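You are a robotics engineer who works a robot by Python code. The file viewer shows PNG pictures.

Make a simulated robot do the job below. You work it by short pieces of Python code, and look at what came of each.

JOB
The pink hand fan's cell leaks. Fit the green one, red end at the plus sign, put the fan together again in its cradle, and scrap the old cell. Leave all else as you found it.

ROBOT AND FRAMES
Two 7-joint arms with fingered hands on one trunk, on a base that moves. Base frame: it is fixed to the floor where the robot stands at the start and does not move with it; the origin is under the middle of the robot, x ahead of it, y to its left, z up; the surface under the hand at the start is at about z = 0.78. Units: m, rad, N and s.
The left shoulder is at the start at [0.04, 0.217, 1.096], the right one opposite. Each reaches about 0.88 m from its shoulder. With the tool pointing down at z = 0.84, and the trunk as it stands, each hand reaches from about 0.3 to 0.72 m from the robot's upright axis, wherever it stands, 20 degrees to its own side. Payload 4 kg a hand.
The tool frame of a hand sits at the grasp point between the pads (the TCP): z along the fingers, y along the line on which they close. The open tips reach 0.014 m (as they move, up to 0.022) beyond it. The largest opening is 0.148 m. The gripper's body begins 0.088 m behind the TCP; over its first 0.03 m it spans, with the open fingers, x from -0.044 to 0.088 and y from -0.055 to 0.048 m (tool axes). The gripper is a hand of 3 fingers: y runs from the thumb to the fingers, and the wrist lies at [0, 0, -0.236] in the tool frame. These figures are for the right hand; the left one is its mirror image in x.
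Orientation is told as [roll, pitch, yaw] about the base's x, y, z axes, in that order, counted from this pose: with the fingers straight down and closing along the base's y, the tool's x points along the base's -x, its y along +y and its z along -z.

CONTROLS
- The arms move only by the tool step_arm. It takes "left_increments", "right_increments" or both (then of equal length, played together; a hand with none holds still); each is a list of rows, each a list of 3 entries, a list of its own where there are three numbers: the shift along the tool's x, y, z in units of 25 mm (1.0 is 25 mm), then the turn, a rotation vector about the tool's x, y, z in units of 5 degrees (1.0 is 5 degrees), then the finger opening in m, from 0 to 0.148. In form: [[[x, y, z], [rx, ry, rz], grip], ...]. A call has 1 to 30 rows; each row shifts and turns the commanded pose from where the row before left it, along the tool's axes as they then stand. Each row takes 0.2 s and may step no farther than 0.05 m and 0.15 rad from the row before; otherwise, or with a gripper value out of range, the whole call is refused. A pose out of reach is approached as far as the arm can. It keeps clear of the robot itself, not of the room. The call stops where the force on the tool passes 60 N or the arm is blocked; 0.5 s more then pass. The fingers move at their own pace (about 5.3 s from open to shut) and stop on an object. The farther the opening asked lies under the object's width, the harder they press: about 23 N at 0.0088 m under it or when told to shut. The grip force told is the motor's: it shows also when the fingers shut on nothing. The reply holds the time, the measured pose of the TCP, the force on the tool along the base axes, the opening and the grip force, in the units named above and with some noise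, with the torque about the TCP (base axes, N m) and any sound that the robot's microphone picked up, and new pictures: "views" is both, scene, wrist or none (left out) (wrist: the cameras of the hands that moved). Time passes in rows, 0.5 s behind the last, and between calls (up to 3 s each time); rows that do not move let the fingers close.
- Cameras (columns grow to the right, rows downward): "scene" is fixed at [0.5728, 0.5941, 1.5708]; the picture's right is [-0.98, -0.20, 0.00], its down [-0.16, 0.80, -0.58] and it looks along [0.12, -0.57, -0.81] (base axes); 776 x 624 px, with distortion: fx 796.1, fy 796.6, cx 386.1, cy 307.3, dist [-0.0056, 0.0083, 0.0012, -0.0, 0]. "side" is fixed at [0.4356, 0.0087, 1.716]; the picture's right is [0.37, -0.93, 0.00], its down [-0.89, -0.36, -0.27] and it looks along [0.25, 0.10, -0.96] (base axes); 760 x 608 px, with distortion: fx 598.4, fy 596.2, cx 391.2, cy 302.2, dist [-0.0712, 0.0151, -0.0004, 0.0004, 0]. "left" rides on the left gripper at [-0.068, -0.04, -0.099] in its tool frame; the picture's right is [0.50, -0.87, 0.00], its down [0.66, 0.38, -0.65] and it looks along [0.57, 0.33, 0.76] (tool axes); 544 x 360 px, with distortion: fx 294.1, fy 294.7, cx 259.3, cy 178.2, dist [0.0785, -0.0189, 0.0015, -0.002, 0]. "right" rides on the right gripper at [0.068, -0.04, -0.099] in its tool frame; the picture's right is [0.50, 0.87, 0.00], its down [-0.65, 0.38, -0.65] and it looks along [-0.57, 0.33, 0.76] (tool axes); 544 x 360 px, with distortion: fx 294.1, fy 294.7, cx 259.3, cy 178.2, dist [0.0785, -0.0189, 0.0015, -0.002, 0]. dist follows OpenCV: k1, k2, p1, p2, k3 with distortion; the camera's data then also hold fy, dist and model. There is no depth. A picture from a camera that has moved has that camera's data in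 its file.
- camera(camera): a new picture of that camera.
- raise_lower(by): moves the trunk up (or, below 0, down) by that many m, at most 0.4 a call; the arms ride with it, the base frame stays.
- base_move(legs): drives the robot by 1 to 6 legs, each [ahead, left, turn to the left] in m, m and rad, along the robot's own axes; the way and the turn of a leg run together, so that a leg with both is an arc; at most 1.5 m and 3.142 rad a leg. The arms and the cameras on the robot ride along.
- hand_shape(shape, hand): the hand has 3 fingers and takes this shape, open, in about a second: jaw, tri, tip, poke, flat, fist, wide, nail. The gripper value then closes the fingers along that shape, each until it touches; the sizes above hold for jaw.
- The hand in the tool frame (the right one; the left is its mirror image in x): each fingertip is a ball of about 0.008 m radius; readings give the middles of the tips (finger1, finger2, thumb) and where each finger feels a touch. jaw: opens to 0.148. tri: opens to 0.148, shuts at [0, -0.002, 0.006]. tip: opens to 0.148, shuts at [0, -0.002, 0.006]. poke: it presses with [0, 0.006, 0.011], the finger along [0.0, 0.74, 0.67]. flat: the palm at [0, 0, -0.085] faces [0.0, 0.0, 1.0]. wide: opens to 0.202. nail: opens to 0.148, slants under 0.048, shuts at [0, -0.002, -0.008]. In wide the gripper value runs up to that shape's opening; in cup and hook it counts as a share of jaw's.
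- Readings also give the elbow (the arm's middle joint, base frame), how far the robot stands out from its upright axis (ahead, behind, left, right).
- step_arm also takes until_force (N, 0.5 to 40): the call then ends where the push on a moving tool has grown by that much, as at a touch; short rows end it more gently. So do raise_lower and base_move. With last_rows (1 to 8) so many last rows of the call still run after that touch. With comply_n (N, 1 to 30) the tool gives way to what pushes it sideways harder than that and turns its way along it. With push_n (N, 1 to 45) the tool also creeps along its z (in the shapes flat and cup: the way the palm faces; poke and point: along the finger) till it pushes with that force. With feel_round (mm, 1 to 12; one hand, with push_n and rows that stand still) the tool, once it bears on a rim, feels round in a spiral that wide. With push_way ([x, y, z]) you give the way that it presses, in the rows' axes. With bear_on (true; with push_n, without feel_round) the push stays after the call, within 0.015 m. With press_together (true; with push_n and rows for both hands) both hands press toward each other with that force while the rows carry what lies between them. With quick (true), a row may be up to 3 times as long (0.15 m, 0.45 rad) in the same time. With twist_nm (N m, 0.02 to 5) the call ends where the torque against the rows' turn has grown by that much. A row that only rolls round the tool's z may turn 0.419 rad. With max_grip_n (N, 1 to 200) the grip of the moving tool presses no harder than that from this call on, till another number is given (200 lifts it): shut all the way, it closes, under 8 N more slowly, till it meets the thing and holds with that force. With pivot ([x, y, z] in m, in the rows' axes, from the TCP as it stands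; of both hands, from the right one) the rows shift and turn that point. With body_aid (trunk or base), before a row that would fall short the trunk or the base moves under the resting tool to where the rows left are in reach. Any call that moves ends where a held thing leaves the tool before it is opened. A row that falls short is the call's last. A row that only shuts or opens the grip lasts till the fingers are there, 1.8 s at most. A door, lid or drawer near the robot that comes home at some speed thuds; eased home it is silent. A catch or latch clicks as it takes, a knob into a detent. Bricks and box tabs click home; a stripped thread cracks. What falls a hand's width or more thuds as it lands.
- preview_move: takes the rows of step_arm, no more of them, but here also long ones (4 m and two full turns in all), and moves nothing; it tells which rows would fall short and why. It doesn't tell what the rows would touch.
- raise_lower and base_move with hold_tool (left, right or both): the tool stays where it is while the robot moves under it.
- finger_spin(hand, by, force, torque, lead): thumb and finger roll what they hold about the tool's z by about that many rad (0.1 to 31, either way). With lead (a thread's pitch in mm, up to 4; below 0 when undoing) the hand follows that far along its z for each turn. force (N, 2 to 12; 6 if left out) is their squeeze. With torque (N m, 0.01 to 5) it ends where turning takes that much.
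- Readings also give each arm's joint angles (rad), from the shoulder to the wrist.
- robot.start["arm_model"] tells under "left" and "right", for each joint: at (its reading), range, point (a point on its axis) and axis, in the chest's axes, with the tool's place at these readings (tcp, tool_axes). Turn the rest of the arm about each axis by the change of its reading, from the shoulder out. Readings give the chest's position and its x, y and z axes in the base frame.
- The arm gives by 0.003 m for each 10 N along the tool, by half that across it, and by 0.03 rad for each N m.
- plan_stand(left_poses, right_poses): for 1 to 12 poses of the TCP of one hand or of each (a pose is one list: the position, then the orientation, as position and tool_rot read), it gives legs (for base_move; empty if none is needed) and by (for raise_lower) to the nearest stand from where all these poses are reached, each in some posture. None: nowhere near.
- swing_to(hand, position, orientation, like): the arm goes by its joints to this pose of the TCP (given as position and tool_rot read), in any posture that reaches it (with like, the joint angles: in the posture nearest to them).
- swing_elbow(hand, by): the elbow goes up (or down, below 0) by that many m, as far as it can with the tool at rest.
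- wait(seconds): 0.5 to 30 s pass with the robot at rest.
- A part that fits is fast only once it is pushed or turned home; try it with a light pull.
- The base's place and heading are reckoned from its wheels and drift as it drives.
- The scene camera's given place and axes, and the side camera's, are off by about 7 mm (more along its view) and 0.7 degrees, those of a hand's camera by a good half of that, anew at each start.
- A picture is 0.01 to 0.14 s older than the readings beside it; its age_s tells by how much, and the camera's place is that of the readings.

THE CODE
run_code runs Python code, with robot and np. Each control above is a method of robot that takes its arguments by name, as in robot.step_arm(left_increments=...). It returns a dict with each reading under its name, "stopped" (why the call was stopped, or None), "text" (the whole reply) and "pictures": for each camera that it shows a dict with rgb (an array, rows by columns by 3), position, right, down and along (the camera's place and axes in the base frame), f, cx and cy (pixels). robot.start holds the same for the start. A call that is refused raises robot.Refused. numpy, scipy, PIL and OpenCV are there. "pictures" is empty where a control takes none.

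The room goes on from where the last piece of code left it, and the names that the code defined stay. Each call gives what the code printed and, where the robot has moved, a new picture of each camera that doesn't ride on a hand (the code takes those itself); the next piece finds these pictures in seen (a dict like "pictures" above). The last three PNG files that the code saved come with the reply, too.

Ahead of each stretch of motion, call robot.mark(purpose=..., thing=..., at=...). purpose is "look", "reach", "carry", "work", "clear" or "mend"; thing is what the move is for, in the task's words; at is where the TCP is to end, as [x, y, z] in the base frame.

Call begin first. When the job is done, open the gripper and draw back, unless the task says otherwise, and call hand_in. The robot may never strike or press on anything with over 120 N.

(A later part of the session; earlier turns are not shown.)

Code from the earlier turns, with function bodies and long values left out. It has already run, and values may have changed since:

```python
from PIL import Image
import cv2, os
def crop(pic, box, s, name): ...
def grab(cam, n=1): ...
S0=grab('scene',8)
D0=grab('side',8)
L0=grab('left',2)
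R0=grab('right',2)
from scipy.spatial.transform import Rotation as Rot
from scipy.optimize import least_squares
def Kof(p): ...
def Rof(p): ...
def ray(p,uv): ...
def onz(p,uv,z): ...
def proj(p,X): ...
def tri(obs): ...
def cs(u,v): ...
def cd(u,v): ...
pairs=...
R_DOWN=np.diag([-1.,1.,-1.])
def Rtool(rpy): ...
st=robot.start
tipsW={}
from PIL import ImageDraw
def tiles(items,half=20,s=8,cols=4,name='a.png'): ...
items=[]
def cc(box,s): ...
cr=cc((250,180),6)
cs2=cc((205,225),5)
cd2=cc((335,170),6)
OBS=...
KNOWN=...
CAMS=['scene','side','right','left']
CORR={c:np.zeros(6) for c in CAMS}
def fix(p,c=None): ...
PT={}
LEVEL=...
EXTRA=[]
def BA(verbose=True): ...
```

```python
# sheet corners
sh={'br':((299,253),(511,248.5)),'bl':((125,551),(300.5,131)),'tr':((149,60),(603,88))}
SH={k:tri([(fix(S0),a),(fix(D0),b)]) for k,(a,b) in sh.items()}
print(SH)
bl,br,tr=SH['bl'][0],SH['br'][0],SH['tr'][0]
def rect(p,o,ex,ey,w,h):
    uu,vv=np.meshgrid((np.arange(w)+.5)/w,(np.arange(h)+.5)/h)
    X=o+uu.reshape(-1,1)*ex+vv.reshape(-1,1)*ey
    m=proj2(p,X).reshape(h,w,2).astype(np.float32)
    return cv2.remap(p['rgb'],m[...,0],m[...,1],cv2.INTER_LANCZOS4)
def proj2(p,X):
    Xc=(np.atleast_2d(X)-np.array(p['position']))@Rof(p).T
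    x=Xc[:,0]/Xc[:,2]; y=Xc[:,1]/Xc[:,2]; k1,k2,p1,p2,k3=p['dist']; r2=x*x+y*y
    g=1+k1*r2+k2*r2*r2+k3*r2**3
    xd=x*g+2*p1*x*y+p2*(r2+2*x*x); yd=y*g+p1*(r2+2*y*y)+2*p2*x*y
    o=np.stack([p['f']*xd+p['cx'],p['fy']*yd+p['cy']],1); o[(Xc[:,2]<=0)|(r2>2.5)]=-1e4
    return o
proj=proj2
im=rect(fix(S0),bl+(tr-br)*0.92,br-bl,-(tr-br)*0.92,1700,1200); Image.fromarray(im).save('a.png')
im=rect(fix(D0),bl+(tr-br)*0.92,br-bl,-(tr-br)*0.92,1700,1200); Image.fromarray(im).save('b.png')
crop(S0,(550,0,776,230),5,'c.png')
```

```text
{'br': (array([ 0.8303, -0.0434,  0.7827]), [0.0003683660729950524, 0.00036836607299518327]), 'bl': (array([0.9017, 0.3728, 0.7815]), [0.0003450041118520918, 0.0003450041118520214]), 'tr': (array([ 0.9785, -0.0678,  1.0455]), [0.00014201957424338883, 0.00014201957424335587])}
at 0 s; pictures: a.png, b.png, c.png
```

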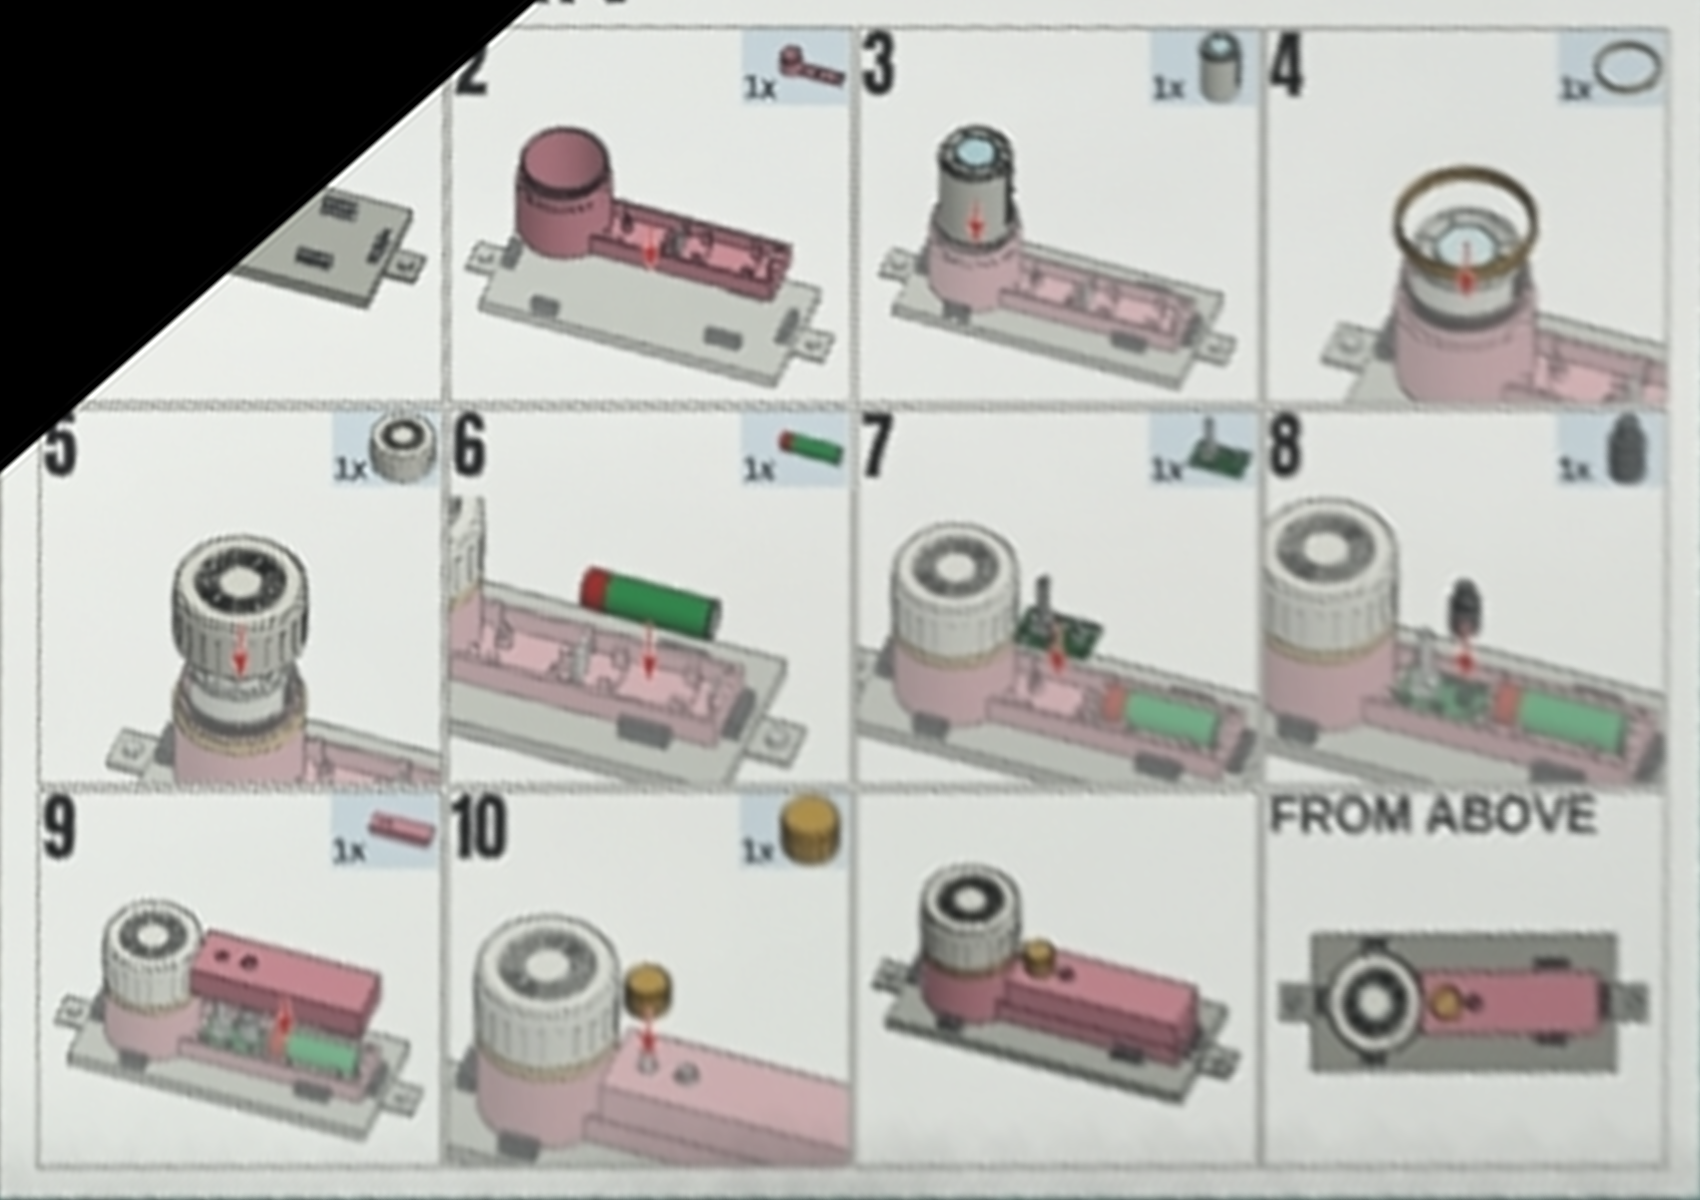

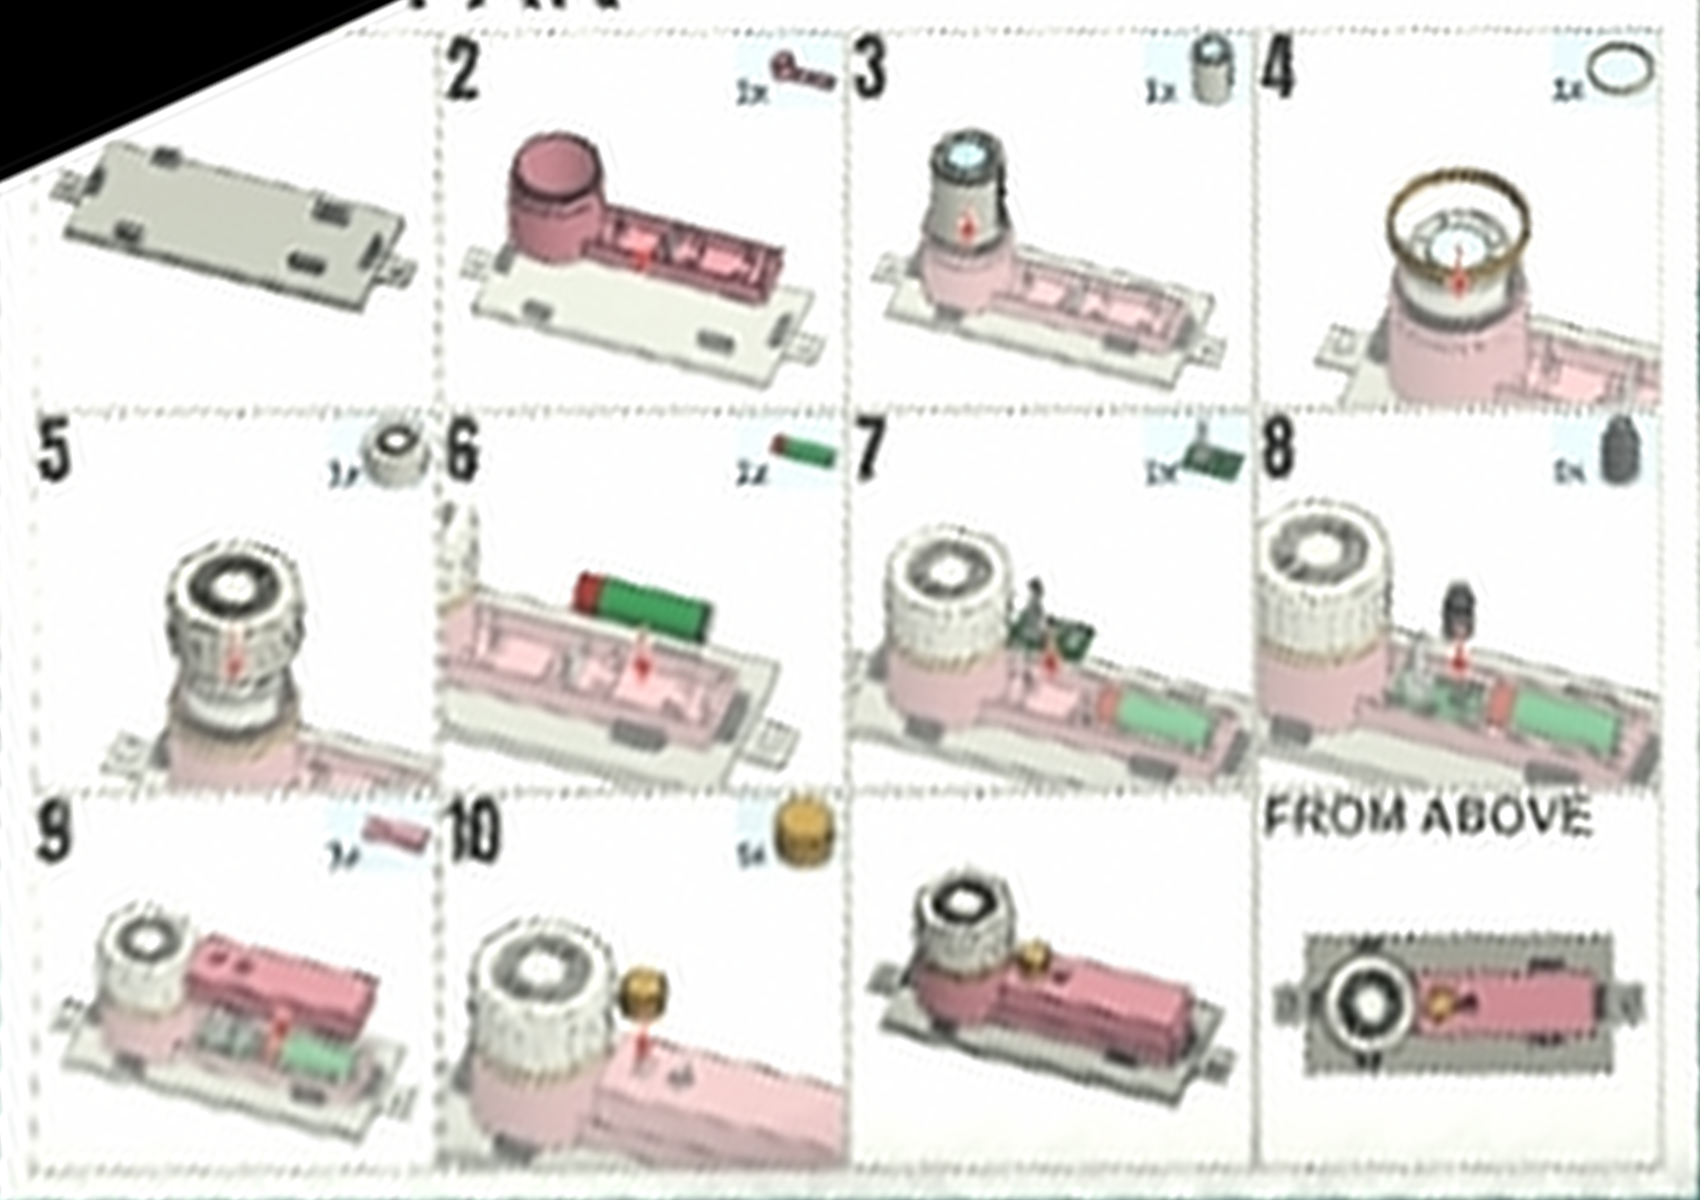

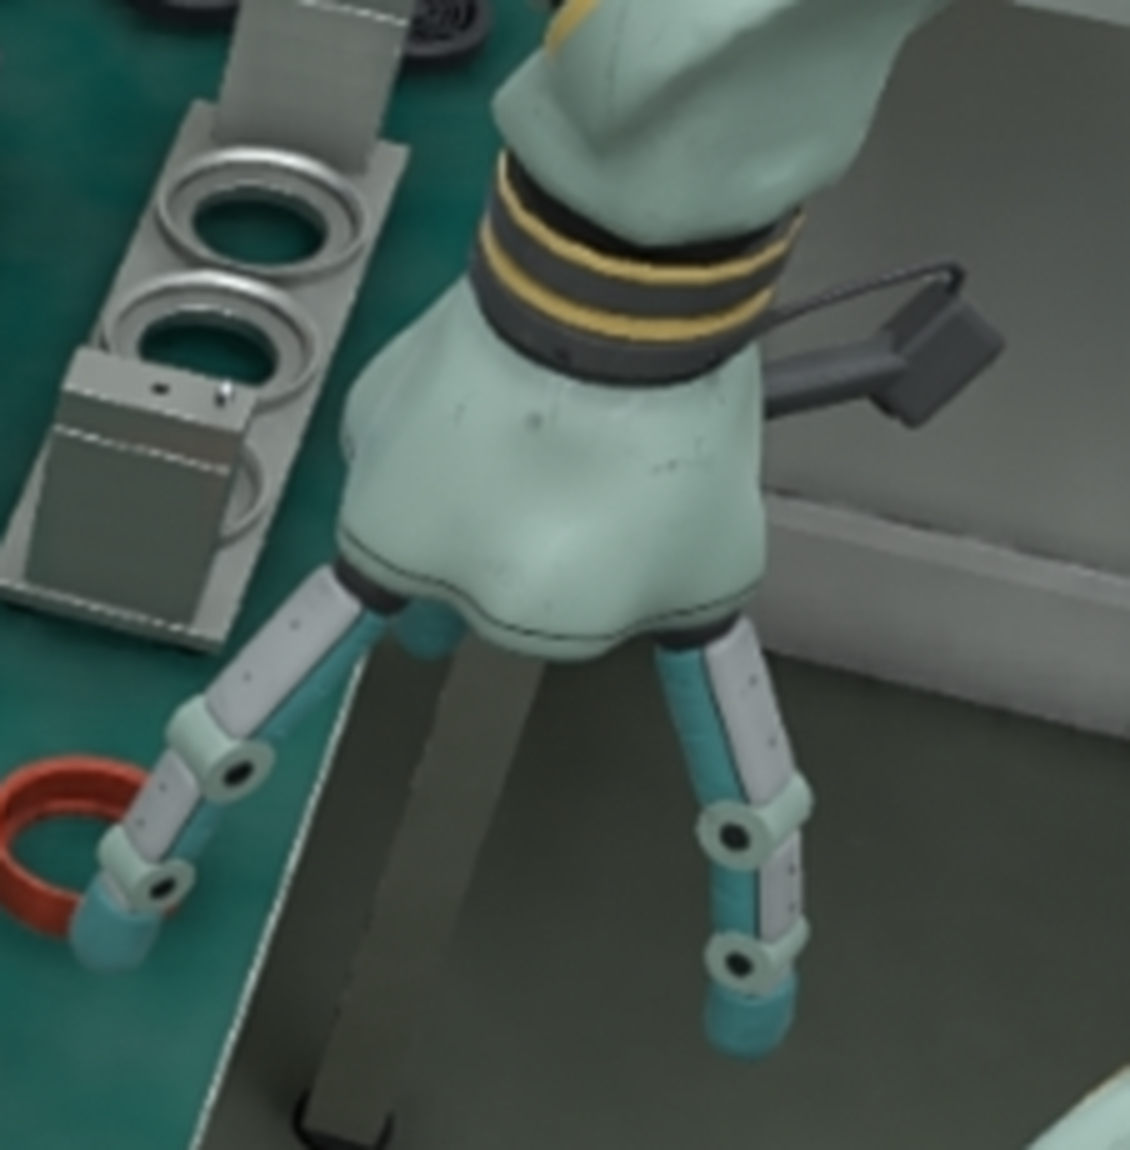

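```python
av=(PT['plate_head_far']-PT['plate_tail_far']+PT['plate_head_near']-PT['plate_tail_near']+PT['tray_head_near']-PT['tray_tail_near']); av[2]=0; av/=np.linalg.norm(av)
bv=np.array([av[1],-av[0],0]); zv=np.array([0,0,1.])
O=PT['knob']*[1,1,0]
print(av,np.degrees(np.arctan2(av[0],av[1])))
def F(s,t,z): return O+s*av+t*bv+z*zv
def iF(X): X=np.array(X)-O; return np.array([X@av,X@bv,X@zv]).T
for k in PT: print(k,iF(PT[k]))
def ortho(p,s0,s1,t0,t1,z,ppm=5000,grid=.01):
    # picture: left=+s, up=+t
    w=int((s1-s0)*ppm); h=int((t1-t0)*ppm)
    im=Image.fromarray(rect(p,F(s1,t1,z),-av*(s1-s0),-bv*(t1-t0),w,h)); d=ImageDraw.Draw(im)
    ss=np.arange(np.ceil(s0/grid),s1/grid)*grid; tt=np.arange(np.ceil(t0/grid),t1/grid)*grid
    for s in ss:
        d.text(((s1-s)*ppm-8,0),f'{s*1000:.0f}',fill='yellow')
        for t in tt:
            x,y=(s1-s)*ppm,(t1-t)*ppm; d.line([x-2,y,x+2,y],fill='blue'); d.line([x,y-2,x,y+2],fill='blue')
    for t in tt: d.text((0,(t1-t)*ppm-5),f'{t*1000:.0f}',fill='yellow')
    return np.array(im)
def save(ims,name,ax=0): Image.fromarray(np.concatenate(ims,ax)).save(name)
save([ortho(fix(D0),-.13,.1,-.045,.045,.836),ortho(fix(S0),-.13,.1,-.045,.045,.864),ortho(fix(D0),-.13,.1,-.045,.045,.821)],'a.png')
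save([ortho(fix(D0),-.03,.19,.17,.26,.798),ortho(fix(S0),-.03,.19,.17,.26,.798),ortho(fix(R0),-.03,.19,.17,.26,.798)],'b.png')
save([ortho(fix(D0),.1,.33,-.1,.06,.805,4000),ortho(fix(S0),.1,.33,-.1,.06,.805,4000)],'c.png')
```

```text
[0.1891 0.982  0.    ] 10.897455059875636
button [-0.0197  0.0003  0.824 ]
cover_tail_far [-0.1084  0.0197  0.8214]
cover_tail_near [-0.1081 -0.02    0.8208]
head_top [0.0502 0.0002 0.8643]
knob [0.     0.     0.8361]
plate_head_far [0.0947 0.0451 0.7856]
plate_head_near [ 0.0947 -0.0443  0.7856]
plate_tail_far [-0.1204  0.0451  0.7857]
plate_tail_near [-0.1202 -0.0446  0.7856]
screw_head [0.1067 0.001  0.7824]
screw_tail [-0.1319  0.0006  0.7824]
tray_head_far [0.159  0.2413 0.7817]
tray_head_near [0.159  0.1818 0.7817]
tray_tail_far [-0.1405  0.2415  0.7817]
tray_tail_near [-0.1402  0.1821  0.7817]
tscrew_head [0.1721 0.212  0.7824]
tscrew_tail [-0.1532  0.2116  0.7824]
at 0 s; pictures: a.png, b.png, c.png
```

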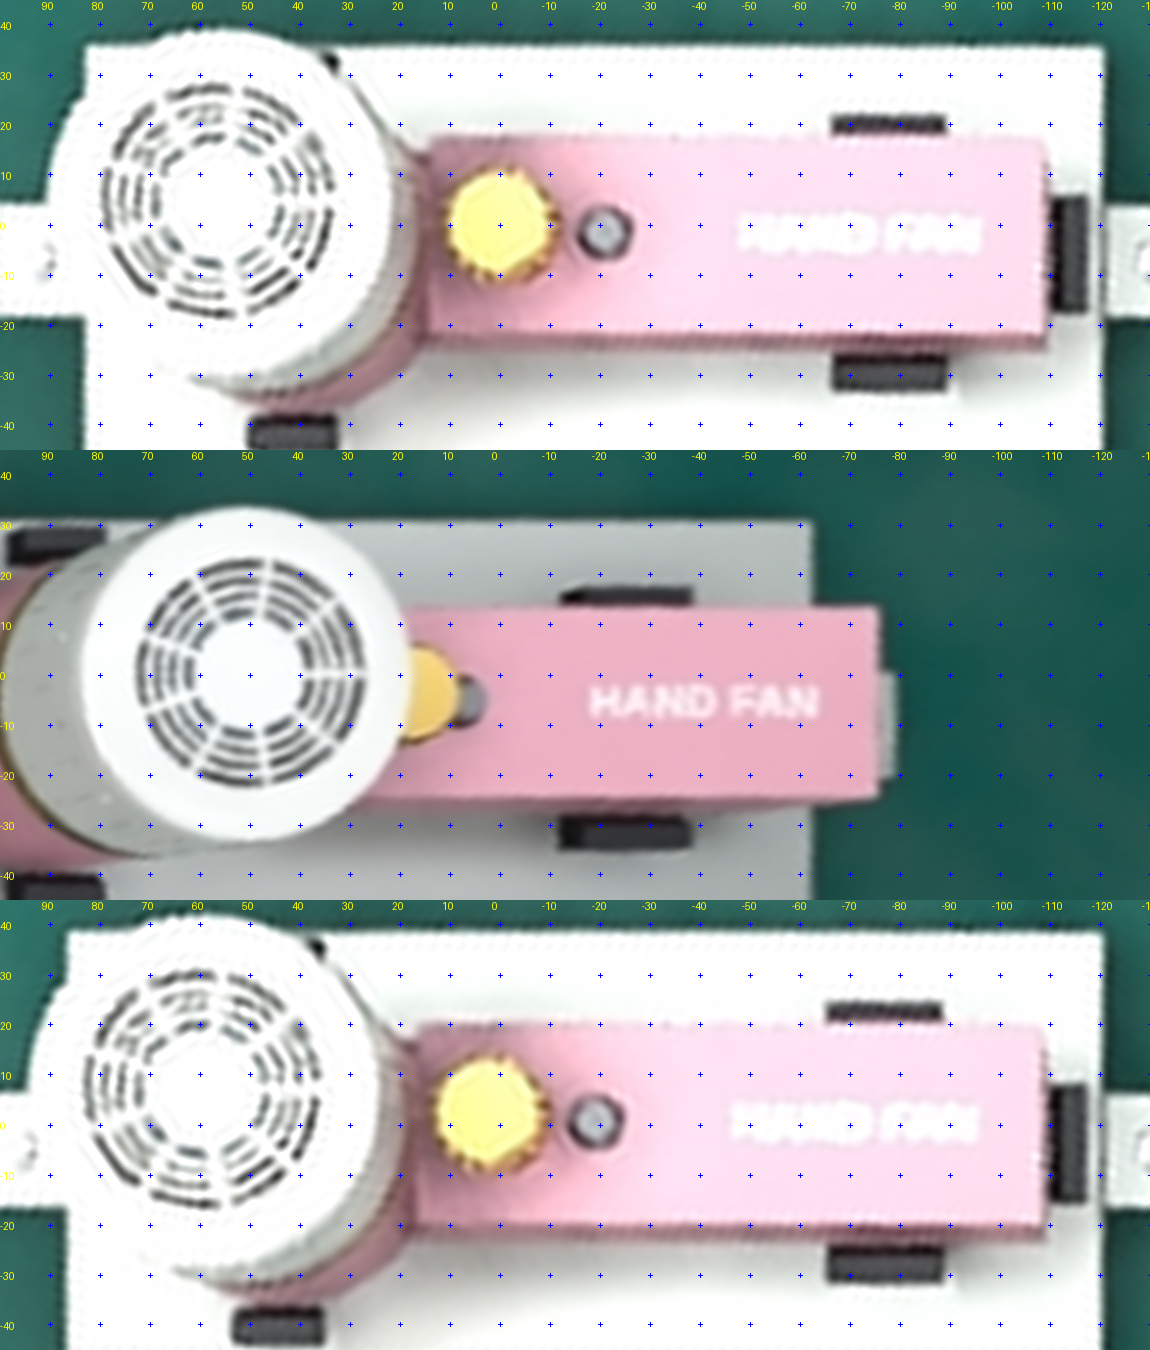

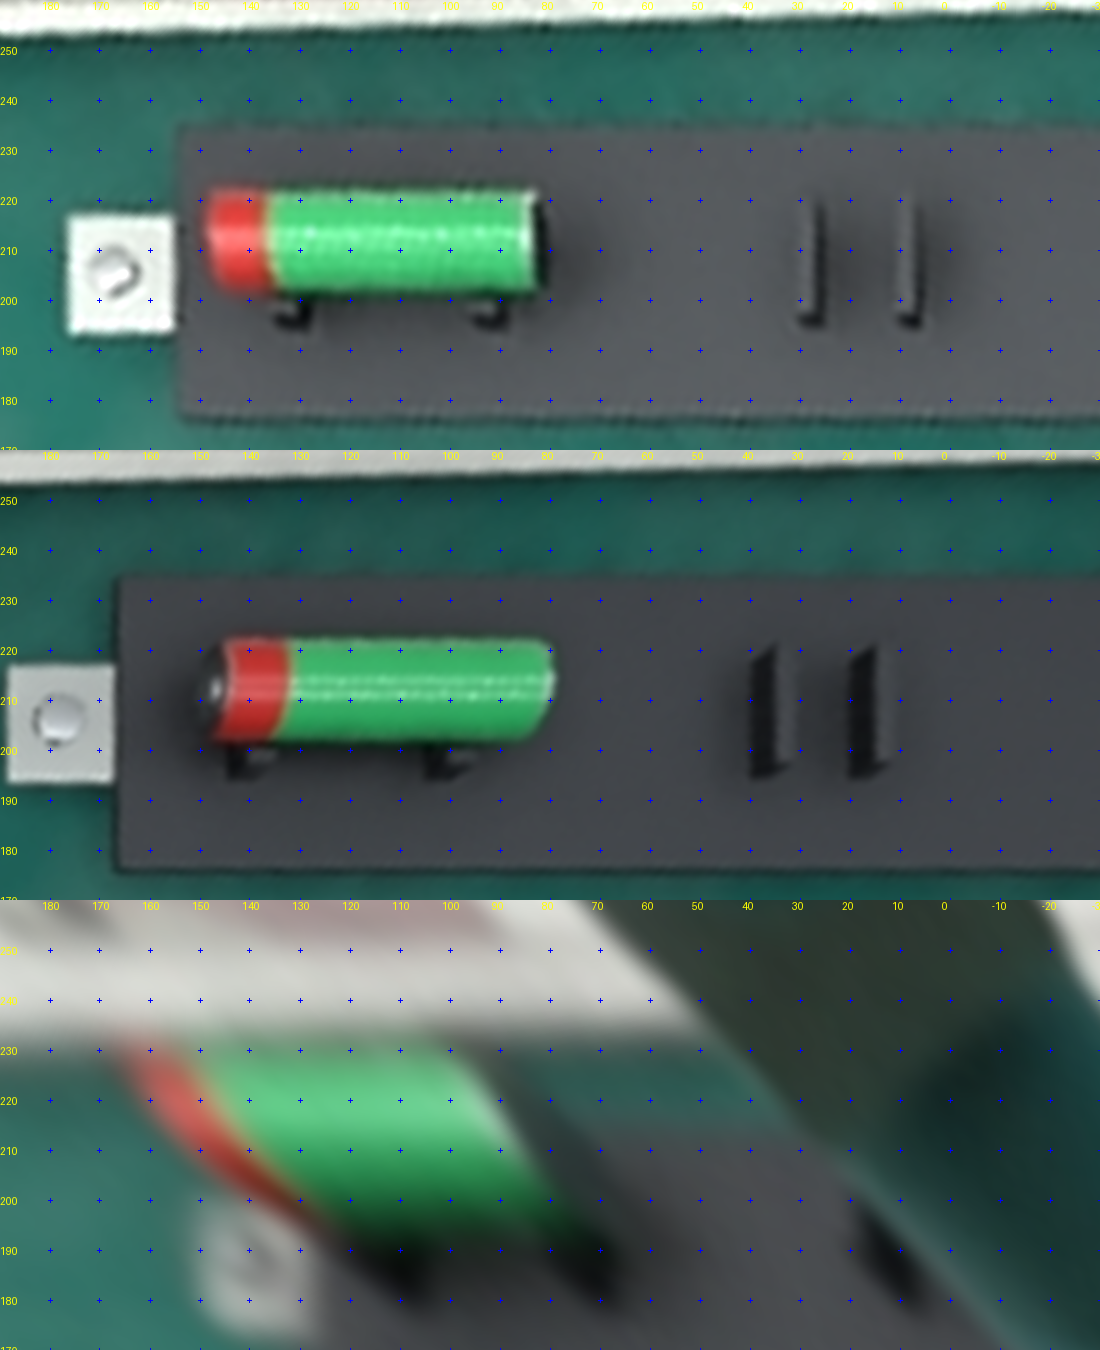

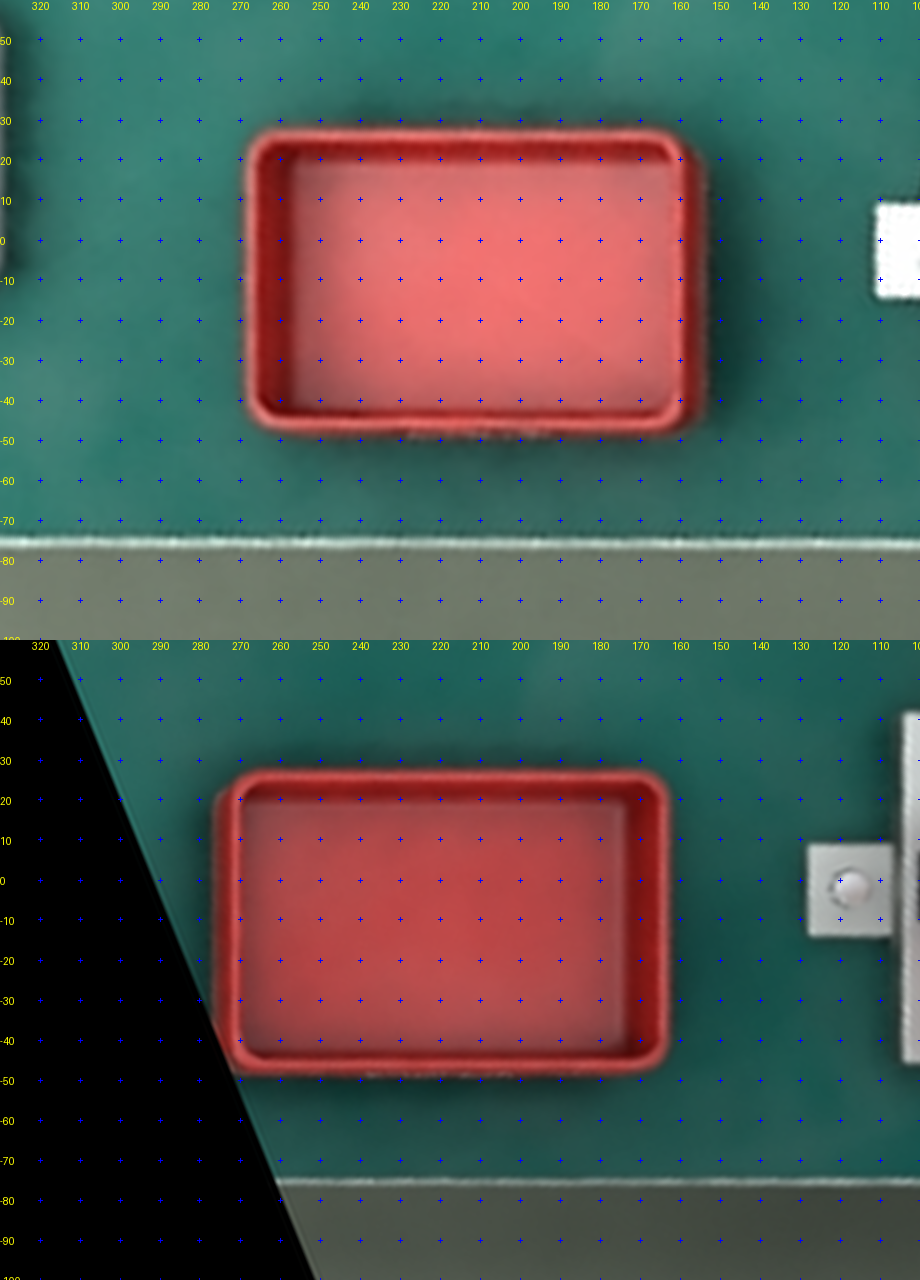

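```python
Y0=-np.arctan2(av[0],av[1])
def pose(s,t,z,yaw): return [*map(float,F(s,t,z)),0.,0.,float(Y0+yaw)]
h=np.pi/2
for name,L,Rr in [
 ('R',[pose(-.07,0,.81,-h),pose(.114,.212,.80,-h),pose(.114,.212,.9,-h),pose(.215,-.01,.81,-h)],[pose(0,0,.835,0),pose(0,0,.92,0)]),
 ('R2',[pose(-.07,0,.81,h),pose(.114,.212,.80,h),pose(.114,.212,.9,h),pose(.215,-.01,.81,h)],[pose(0,0,.835,0),pose(0,0,.92,0)]),
 ('all',[pose(-.07,0,.81,-h),pose(.114,.212,.80,-h),pose(.114,.212,.9,-h),pose(.215,-.01,.81,-h)],[pose(0,0,.835,0),pose(0,0,.92,0),pose(-.07,0,.81,h),pose(.215,-.01,.81,h),pose(.114,.212,.80,h)])]:
    try:
        r=robot.plan_stand(left_poses=L,right_poses=Rr); print(name,r['text'])
    except Exception as e: print(name,e)
print(iF([0,0,0]), F(-.05,-.41,0))
```

```text
R legs: [[0.225, 0.075, 0.0], [0.0, 0.0, -0.262]]
by: 0.0
R2 legs: [[0.225, 0.075, 0.0], [0.0, 0.0, -0.262]]
by: 0.0
all legs: [[0.3, 0.15, 0.0]]
by: -0.2
[-0.2233 -0.557   0.    ] [0.1771 0.1424 0.    ]
at 0 s; pictures: scene, side
```

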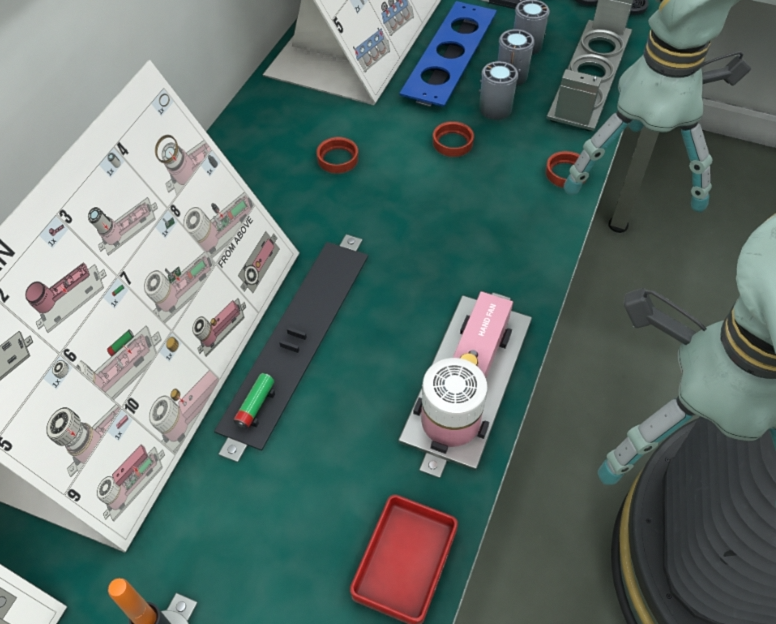

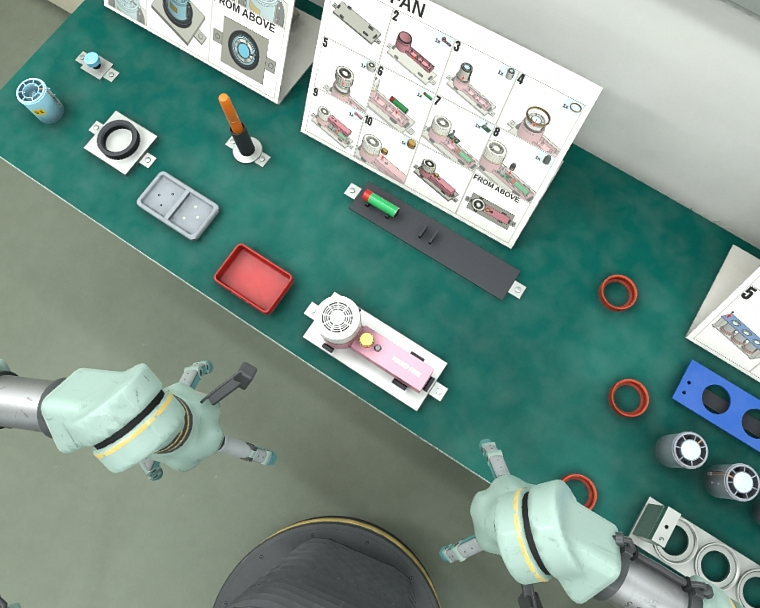

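```python
AM=robot.start['arm_model']
def fk(hand,q,pts=False):
    m=AM[hand]; R=np.eye(3); t=np.zeros(3); P_=[]
    for i in range(7):
        ax=np.array(m['axis'][i]); ax=ax/np.linalg.norm(ax); p=np.array(m['point'][i])
        P_.append(R@p+t)
        Ri=cv2.Rodrigues(ax*(q[i]-m['at'][i]))[0]
        t=R@(p-Ri@p)+t; R=R@Ri
    out=(R@np.array(m['tcp'])+t, R@np.array(m['tool_axes']).T)
    return (*out,np.array(P_)) if pts else out
def ik(hand,p,Rw,chest,head,q0=None):
    m=AM[hand]; q0=np.array(m['at'] if q0 is None else q0); Rc=Rot.from_euler('z',head).as_matrix()
    pc=Rc.T@(p-chest); Rt=Rc.T@Rw; lo,hi=np.array(m['range']).T
    def f(q):
        a,b=fk(hand,q); return np.concatenate([(a-pc)*100,cv2.Rodrigues(b@Rt.T)[0].ravel()*30,(q-q0)*.05])
    s=least_squares(f,np.clip(q0,lo+.03,hi-.03),bounds=(lo+.02,hi-.02)); return s.x,np.linalg.norm(s.fun[:3])*10,np.min(np.minimum(s.x-lo,hi-s.x))
def Ry(yaw): return Rtool([0,0,Y0+yaw])
T=[('left',-.07,0,.81,h),('left',-.07,0,.81,-h),('left',-.05,0,.9,h),('left',.114,.212,.8,h),('left',.114,.212,.8,-h),('left',.114,.212,.88,h),('left',.215,-.01,.81,h),('left',.215,-.01,.81,-h),('left',-.07,.212,.8,h),
('right',0,0,.835,0),('right',0,0,.92,0),('right',-.07,0,.81,h),('right',.215,-.01,.81,h),('right',.114,.212,.8,h),('right',-.07,.212,.8,h)]
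for s0,t0 in [(-.05,-.42),(0,-.42),(-.05,-.39)]:
    print('stand',s0,t0)
    for hd,s,t,z,y in T:
        q,e,mg=ik(hd,F(s,t,z),Ry(y),F(s0,t0+.004,1.095),Y0); print('  ',hd,s,t,z,round(y,2),q.round(2),'err mm %.1f margin %.2f'%(e,mg))
```

```text
stand -0.05 -0.42
   left -0.07 0 0.81 1.57 [ 1.27  0.18 -1.37  1.81 -2.61  2.22  0.78] err mm 0.0 margin 0.25
   left -0.07 0 0.81 -1.57 [ 1.71  0.15 -1.91  1.81 -1.93  1.46 -1.94] err mm 0.0 margin 0.55
   left -0.05 0 0.9 1.57 [ 1.45  0.22 -1.29  1.85 -2.49  2.35  0.74] err mm 0.0 margin 0.37
   left 0.114 0.212 0.8 1.57 [ 1.43  0.33 -1.48  0.97 -2.29  1.86  0.05] err mm 0.0 margin 0.57
   left 0.114 0.212 0.8 -1.57 [ 1.59  0.31 -1.87  0.97 -1.86  1.6  -2.98] err mm 0.0 margin 0.02
   left 0.114 0.212 0.88 1.57 [ 1.55  0.34 -1.46  0.99 -2.32  2.03 -0.02] err mm 0.0 margin 0.55
   left 0.215 -0.01 0.81 1.57 [ 1.22  0.96 -1.29  2.11 -2.43  2.05  0.42] err mm 0.0 margin 0.40
   left 0.215 -0.01 0.81 -1.57 [ 1.55  0.98 -1.73  2.11 -2.19  1.71 -2.52] err mm 0.0 margin 0.40
   left -0.07 0.212 0.8 1.57 [ 1.43 -0.19 -1.4   0.44 -2.39  1.86  0.03] err mm 0.0 margin 0.21
   right 0 0 0.835 0 [ 1.45  0.11 -1.51  1.74 -2.35  2.01  2.52] err mm 0.0 margin 0.48
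   right 0 0 0.92 0 [ 1.58  0.1  -1.39  1.72 -2.29  2.17  2.44] err mm 0.0 margin 0.50
   right -0.07 0 0.81 1.57 [ 1.52  0.3  -1.67  1.89 -2.21  1.78  1.04] err mm 0.0 margin 0.62
   right 0.215 -0.01 0.81 1.57 [ 1.43 -0.38 -1.57  1.15 -2.28  1.81  0.97] err mm 26.1 margin 0.02
   right 0.114 0.212 0.8 1.57 [ 1.46 -0.38 -1.57  0.41 -2.16  1.67  0.29] err mm 41.0 margin 0.02
   right -0.07 0.212 0.8 1.57 [ 1.48 -0.03 -1.61  0.67 -2.15  1.78  0.15] err mm 0.0 margin 0.37
stand 0 -0.42
   left -0.07 0 0.81 1.57 [ 1.3   0.05 -1.4   1.68 -2.58  2.17  0.82] err mm 0.0 margin 0.28
   left -0.07 0 0.81 -1.57 [ 1.52  0.06 -1.68  1.68 -2.17  1.76 -2.06] err mm 0.0 margin 0.46
   left -0.05 0 0.9 1.57 [ 1.52  0.1  -1.38  1.74 -2.37  2.2   0.85] err mm 0.0 margin 0.50
   left 0.114 0.212 0.8 1.57 [ 1.42  0.22 -1.46  0.92 -2.33  1.88  0.09] err mm 0.0 margin 0.54
   left 0.114 0.212 0.8 -1.57 [ 1.5   0.22 -1.66  0.92 -2.1   1.74 -2.98] err mm 0.0 margin 0.02
   left 0.114 0.212 0.88 1.57 [ 1.54  0.23 -1.43  0.94 -2.35  2.05  0.02] err mm 0.0 margin 0.51
   left 0.215 -0.01 0.81 1.57 [ 1.18  0.82 -1.23  2.12 -2.53  2.17  0.48] err mm 0.0 margin 0.33
   left 0.215 -0.01 0.81 -1.57 [ 1.55  0.85 -1.73  2.12 -2.2   1.72 -2.38] err mm 0.0 margin 0.39
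   left -0.07 0.212 0.8 1.57 [ 1.45 -0.37 -1.46  0.19 -2.29  1.77  0.01] err mm 9.3 margin 0.04
   right 0 0 0.835 0 [ 1.54  0.25 -1.62  1.86 -2.19  1.84  2.6 ] err mm 0.0 margin 0.41
   right 0 0 0.92 0 [ 1.68  0.25 -1.52  1.84 -2.09  1.98  2.52] err mm 0.0 margin 0.48
   right -0.07 0 0.81 1.57 [ 1.63  0.42 -1.82  1.97 -2.08  1.6   1.08] err mm 0.0 margin 0.54
   right 0.215 -0.01 0.81 1.57 [ 1.49 -0.36 -1.65  1.17 -2.19  1.81  0.97] err mm 0.0 margin 0.04
   right 0.114 0.212 0.8 1.57 [ 1.46 -0.38 -1.57  0.28 -2.17  1.72  0.14] err mm 22.7 margin 0.02
   right -0.07 0.212 0.8 1.57 [ 1.49  0.12 -1.63  0.83 -2.13  1.77  0.17] err mm 0.0 margin 0.52
stand -0.05 -0.39
   left -0.07 0 0.81 1.57 [ 1.29  0.19 -1.42  1.91 -2.56  2.18  0.92] err mm 0.0 margin 0.30
   left -0.07 0 0.81 -1.57 [ 1.71  0.15 -1.91  1.91 -1.96  1.45 -1.83] err mm 0.0 margin 0.55
   left -0.05 0 0.9 1.57 [ 1.44  0.22 -1.29  1.96 -2.46  2.35  0.84] err mm 0.0 margin 0.40
   left 0.114 0.212 0.8 1.57 [ 1.35  0.41 -1.35  1.19 -2.46  1.98  0.1 ] err mm 0.0 margin 0.40
   left 0.114 0.212 0.8 -1.57 [ 1.51  0.41 -1.67  1.19 -2.1   1.73 -2.89] err mm 0.0 margin 0.11
   left 0.114 0.212 0.88 1.57 [ 1.48  0.41 -1.33  1.21 -2.47  2.16  0.03] err mm 0.0 margin 0.40
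   left 0.215 -0.01 0.81 1.57 [ 1.12  0.99 -1.18  2.22 -2.49  2.13  0.43] err mm 0.0 margin 0.29
   left 0.215 -0.01 0.81 -1.57 [ 1.56  1.02 -1.75  2.22 -2.21  1.71 -2.45] err mm 0.0 margin 0.29
   left -0.07 0.212 0.8 1.57 [ 1.37 -0.05 -1.33  0.84 -2.54  1.98  0.2 ] err mm 0.0 margin 0.33
   right 0 0 0.835 0 [ 1.44  0.11 -1.51  1.85 -2.35  2.02  2.62] err mm 0.0 margin 0.38
   right 0 0 0.92 0 [ 1.6   0.1  -1.41  1.83 -2.23  2.13  2.57] err mm 0.0 margin 0.43
   right -0.07 0 0.81 1.57 [ 1.52  0.3  -1.69  2.   -2.22  1.78  1.15] err mm 0.0 margin 0.52
   right 0.215 -0.01 0.81 1.57 [ 1.42 -0.38 -1.57  1.24 -2.3   1.83  1.05] err mm 24.3 margin 0.02
   right 0.114 0.212 0.8 1.57 [ 1.46 -0.38 -1.57  0.47 -2.19  1.72  0.33] err mm 26.7 margin 0.02
   right -0.07 0.212 0.8 1.57 [ 1.49  0.08 -1.64  0.96 -2.14  1.76  0.34] err mm 0.0 margin 0.48
at 0 s; pictures: none, as the robot has not moved
```

```python
tgt=F(-.01,-.405,0); th=Y0-0.001; d=tgt[:2]-[0.0012,0.0006]
A=np.array([[np.sin(th)/th,-(1-np.cos(th))/th],[(1-np.cos(th))/th,np.sin(th)/th]]); al=np.linalg.solve(A,d); print(al,th)
robot.mark(purpose='reach',thing="the hand fan's knob",at=[float(x) for x in F(-.145,.026,.922)])
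r=robot.base_move(legs=[[float(al[0]),float(al[1]),float(th)]]); print(r['text']); LAST=r
def grab(cam, n=1):
    acc=None; ps=[]
    for i in range(n):
        r=robot.camera(camera=cam); p=r['pictures'][cam]; ps.append(p)
        acc = p['rgb'].astype(np.float32) if acc is None else acc+p['rgb']
    p=dict(p); p['rgb']=np.clip(acc/n+.5,0,255).astype(np.uint8); p['cam']=cam
    for k in ('position','right','down','along'): p[k]=np.mean([q[k] for q in ps],0)
    return p
print(robot.camera(camera='right').keys())
R1=grab('right',4); L1=grab('left',4)
Image.fromarray(np.vstack([L1['rgb'],R1['rgb']])).resize((1088,1440),Image.LANCZOS).save('c.png')
```

```text
[0.1706 0.1976] -0.19119647088294564
time: 2.3
left_position: [0.6142, 0.339, 0.9575]
left_tool_rot: [-0.001, 0.003, -0.197]
left_contact_force: [0.6, 0.5, -0.1]
left_moment: [0.03, 0.0, 0.01]
left_grip_width: 0.1479
left_grasp_force: 0.1
left_shape: jaw
left_fingertips: [[-0.0708, 0.0407, 0.0053], [0.0709, 0.041, 0.0058], [-0.0002, -0.0813, 0.0063]]
left_joint angles: [1.696, 0.923, -1.361, 2.192, -2.114, 2.22, -1.056]
left_elbow: [0.5625, 0.6079, 1.1343]
right_position: [0.5886, -0.0358, 0.9203]
right_tool_rot: [-0.003, 0.005, -0.198]
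right_contact_force: [0.2, 0.8, 0.5]
right_moment: [-0.03, 0.02, 0.0]
right_grip_width: 0.1478
right_grasp_force: 0.1
right_shape: jaw
right_fingertips: [[0.0716, 0.0413, 0.0063], [-0.0712, 0.0404, 0.0062], [-0.0004, -0.082, 0.0057]]
right_joint angles: [1.588, 0.606, -1.379, 2.016, -2.232, 2.173, 2.231]
right_elbow: [0.4627, -0.2838, 1.1059]
trunk travel left (down, up): [-0.266, 0.239]
robot x, y, heading: [0.1933, 0.1826, -0.197]
stands out: [0.515, 0.276, 0.56, 0.466]
chest position: [0.1946, 0.1815, 1.0954]
chest axes: [[0.9804, -0.1969, -0.005], [0.1969, 0.9804, -0.0012], [0.0052, 0.0002, 1.0]]
dict_keys(['stopped', 'text', 'taken', 'pictures'])
at 2 s; pictures: scene, side, c.png
```

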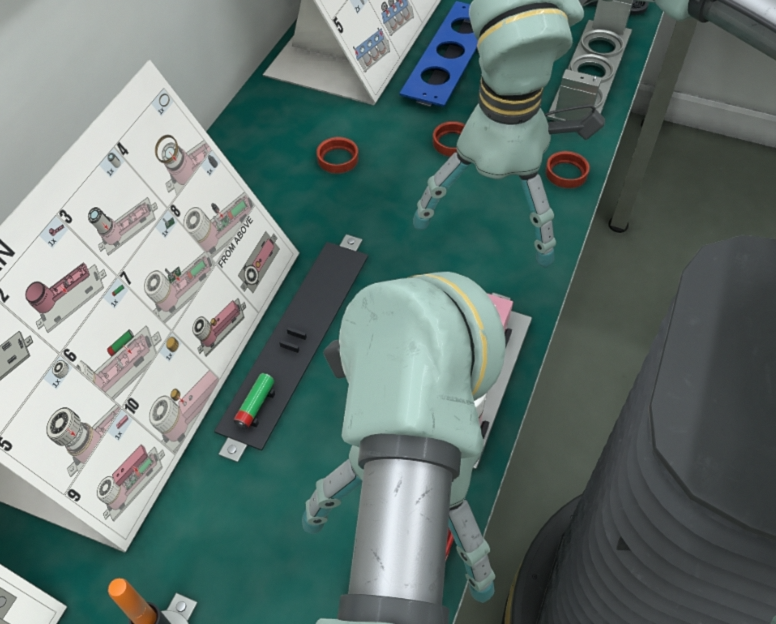

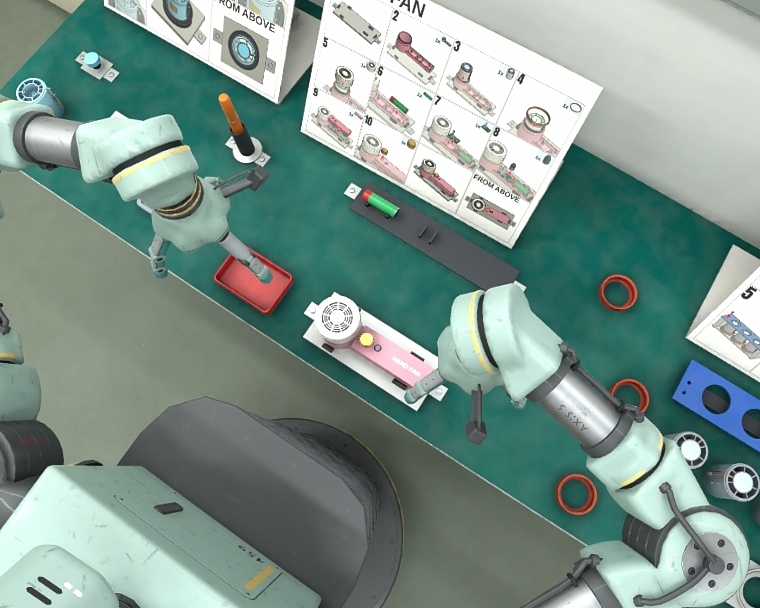

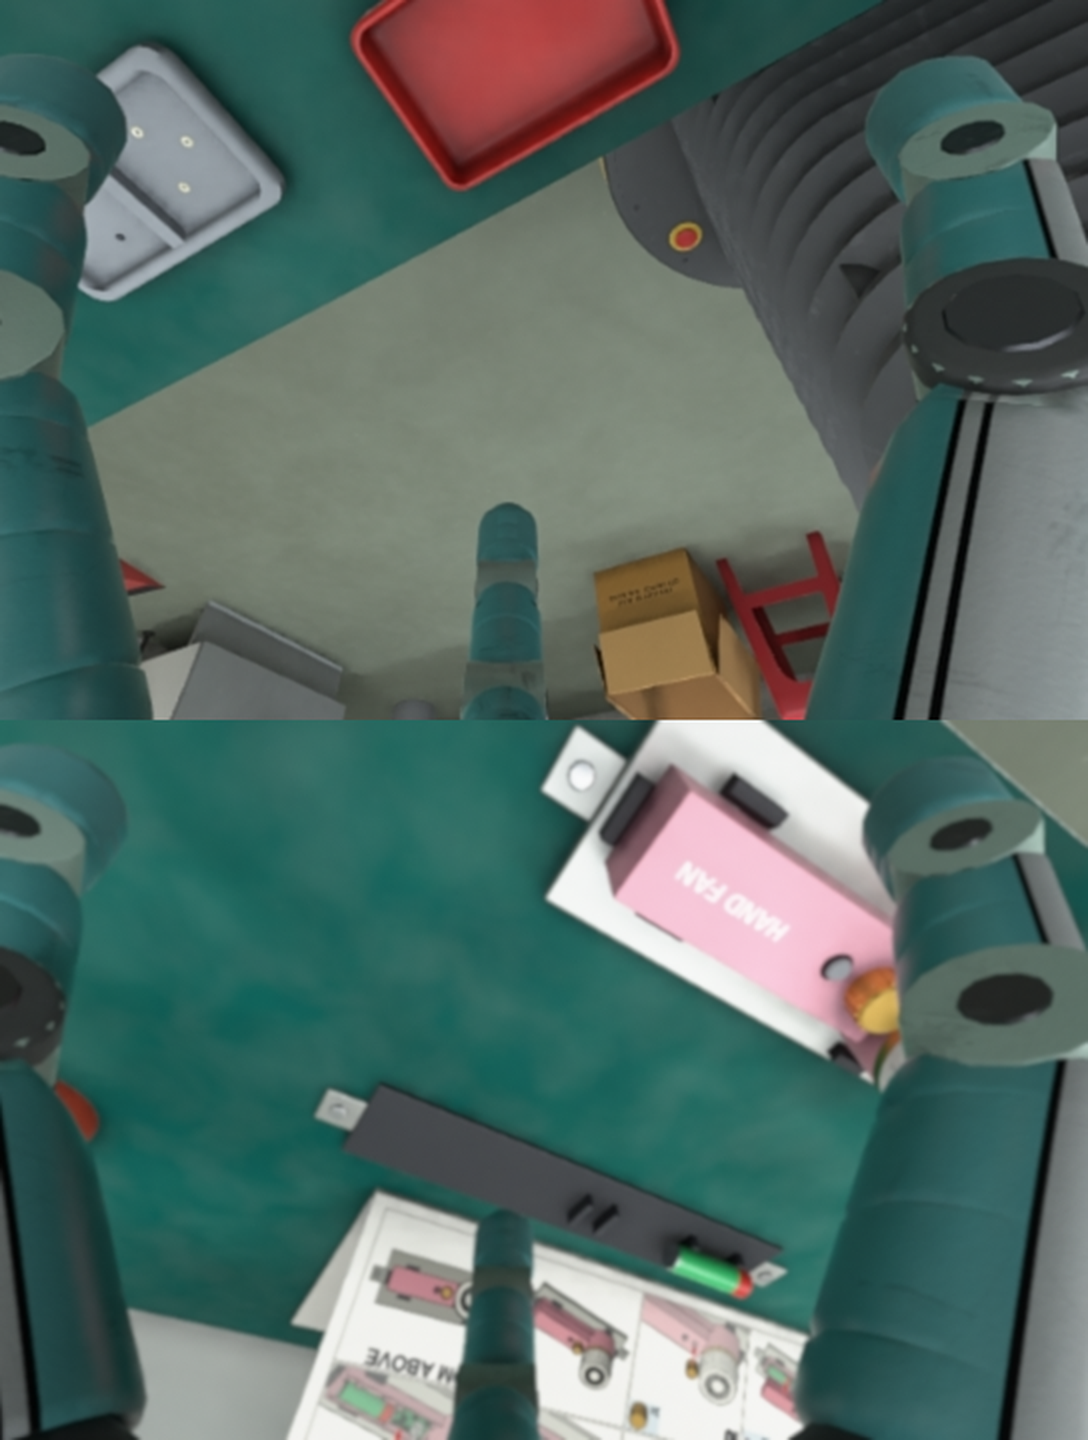

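```python
S1=grab('scene',4); D1=grab('side',4)
for i in range(3): print(robot.camera(camera='right')['pictures']['right']['position'])
def tipsof(r,hd): return np.array(r[hd+'_position'])+np.array(r[hd+'_fingertips'])@Rtool(r[hd+'_tool_rot']).T
names=['screw_tail','plate_tail_far','cover_tail_near','cover_tail_far','button','knob','tscrew_tail','tray_tail_near','tray_tail_far','tray_head_near','tscrew_head']
tiles([(R1,proj(fix(R1),PT[n])[0]) for n in names],half=15,s=10,cols=4,name='a.png')
items=[]
for p in (S1,D1):
    for hd in ('left','right'):
        for uv in proj(fix(p),tipsof(LAST,hd)): items.append((p,uv))
tiles(items,half=15,s=10,cols=3,name='b.png')
```

```text
[ 0.512  -0.061   1.0199]
[ 0.512  -0.061   1.0199]
[ 0.512  -0.061   1.0199]
at 2 s; pictures: a.png, b.png
```

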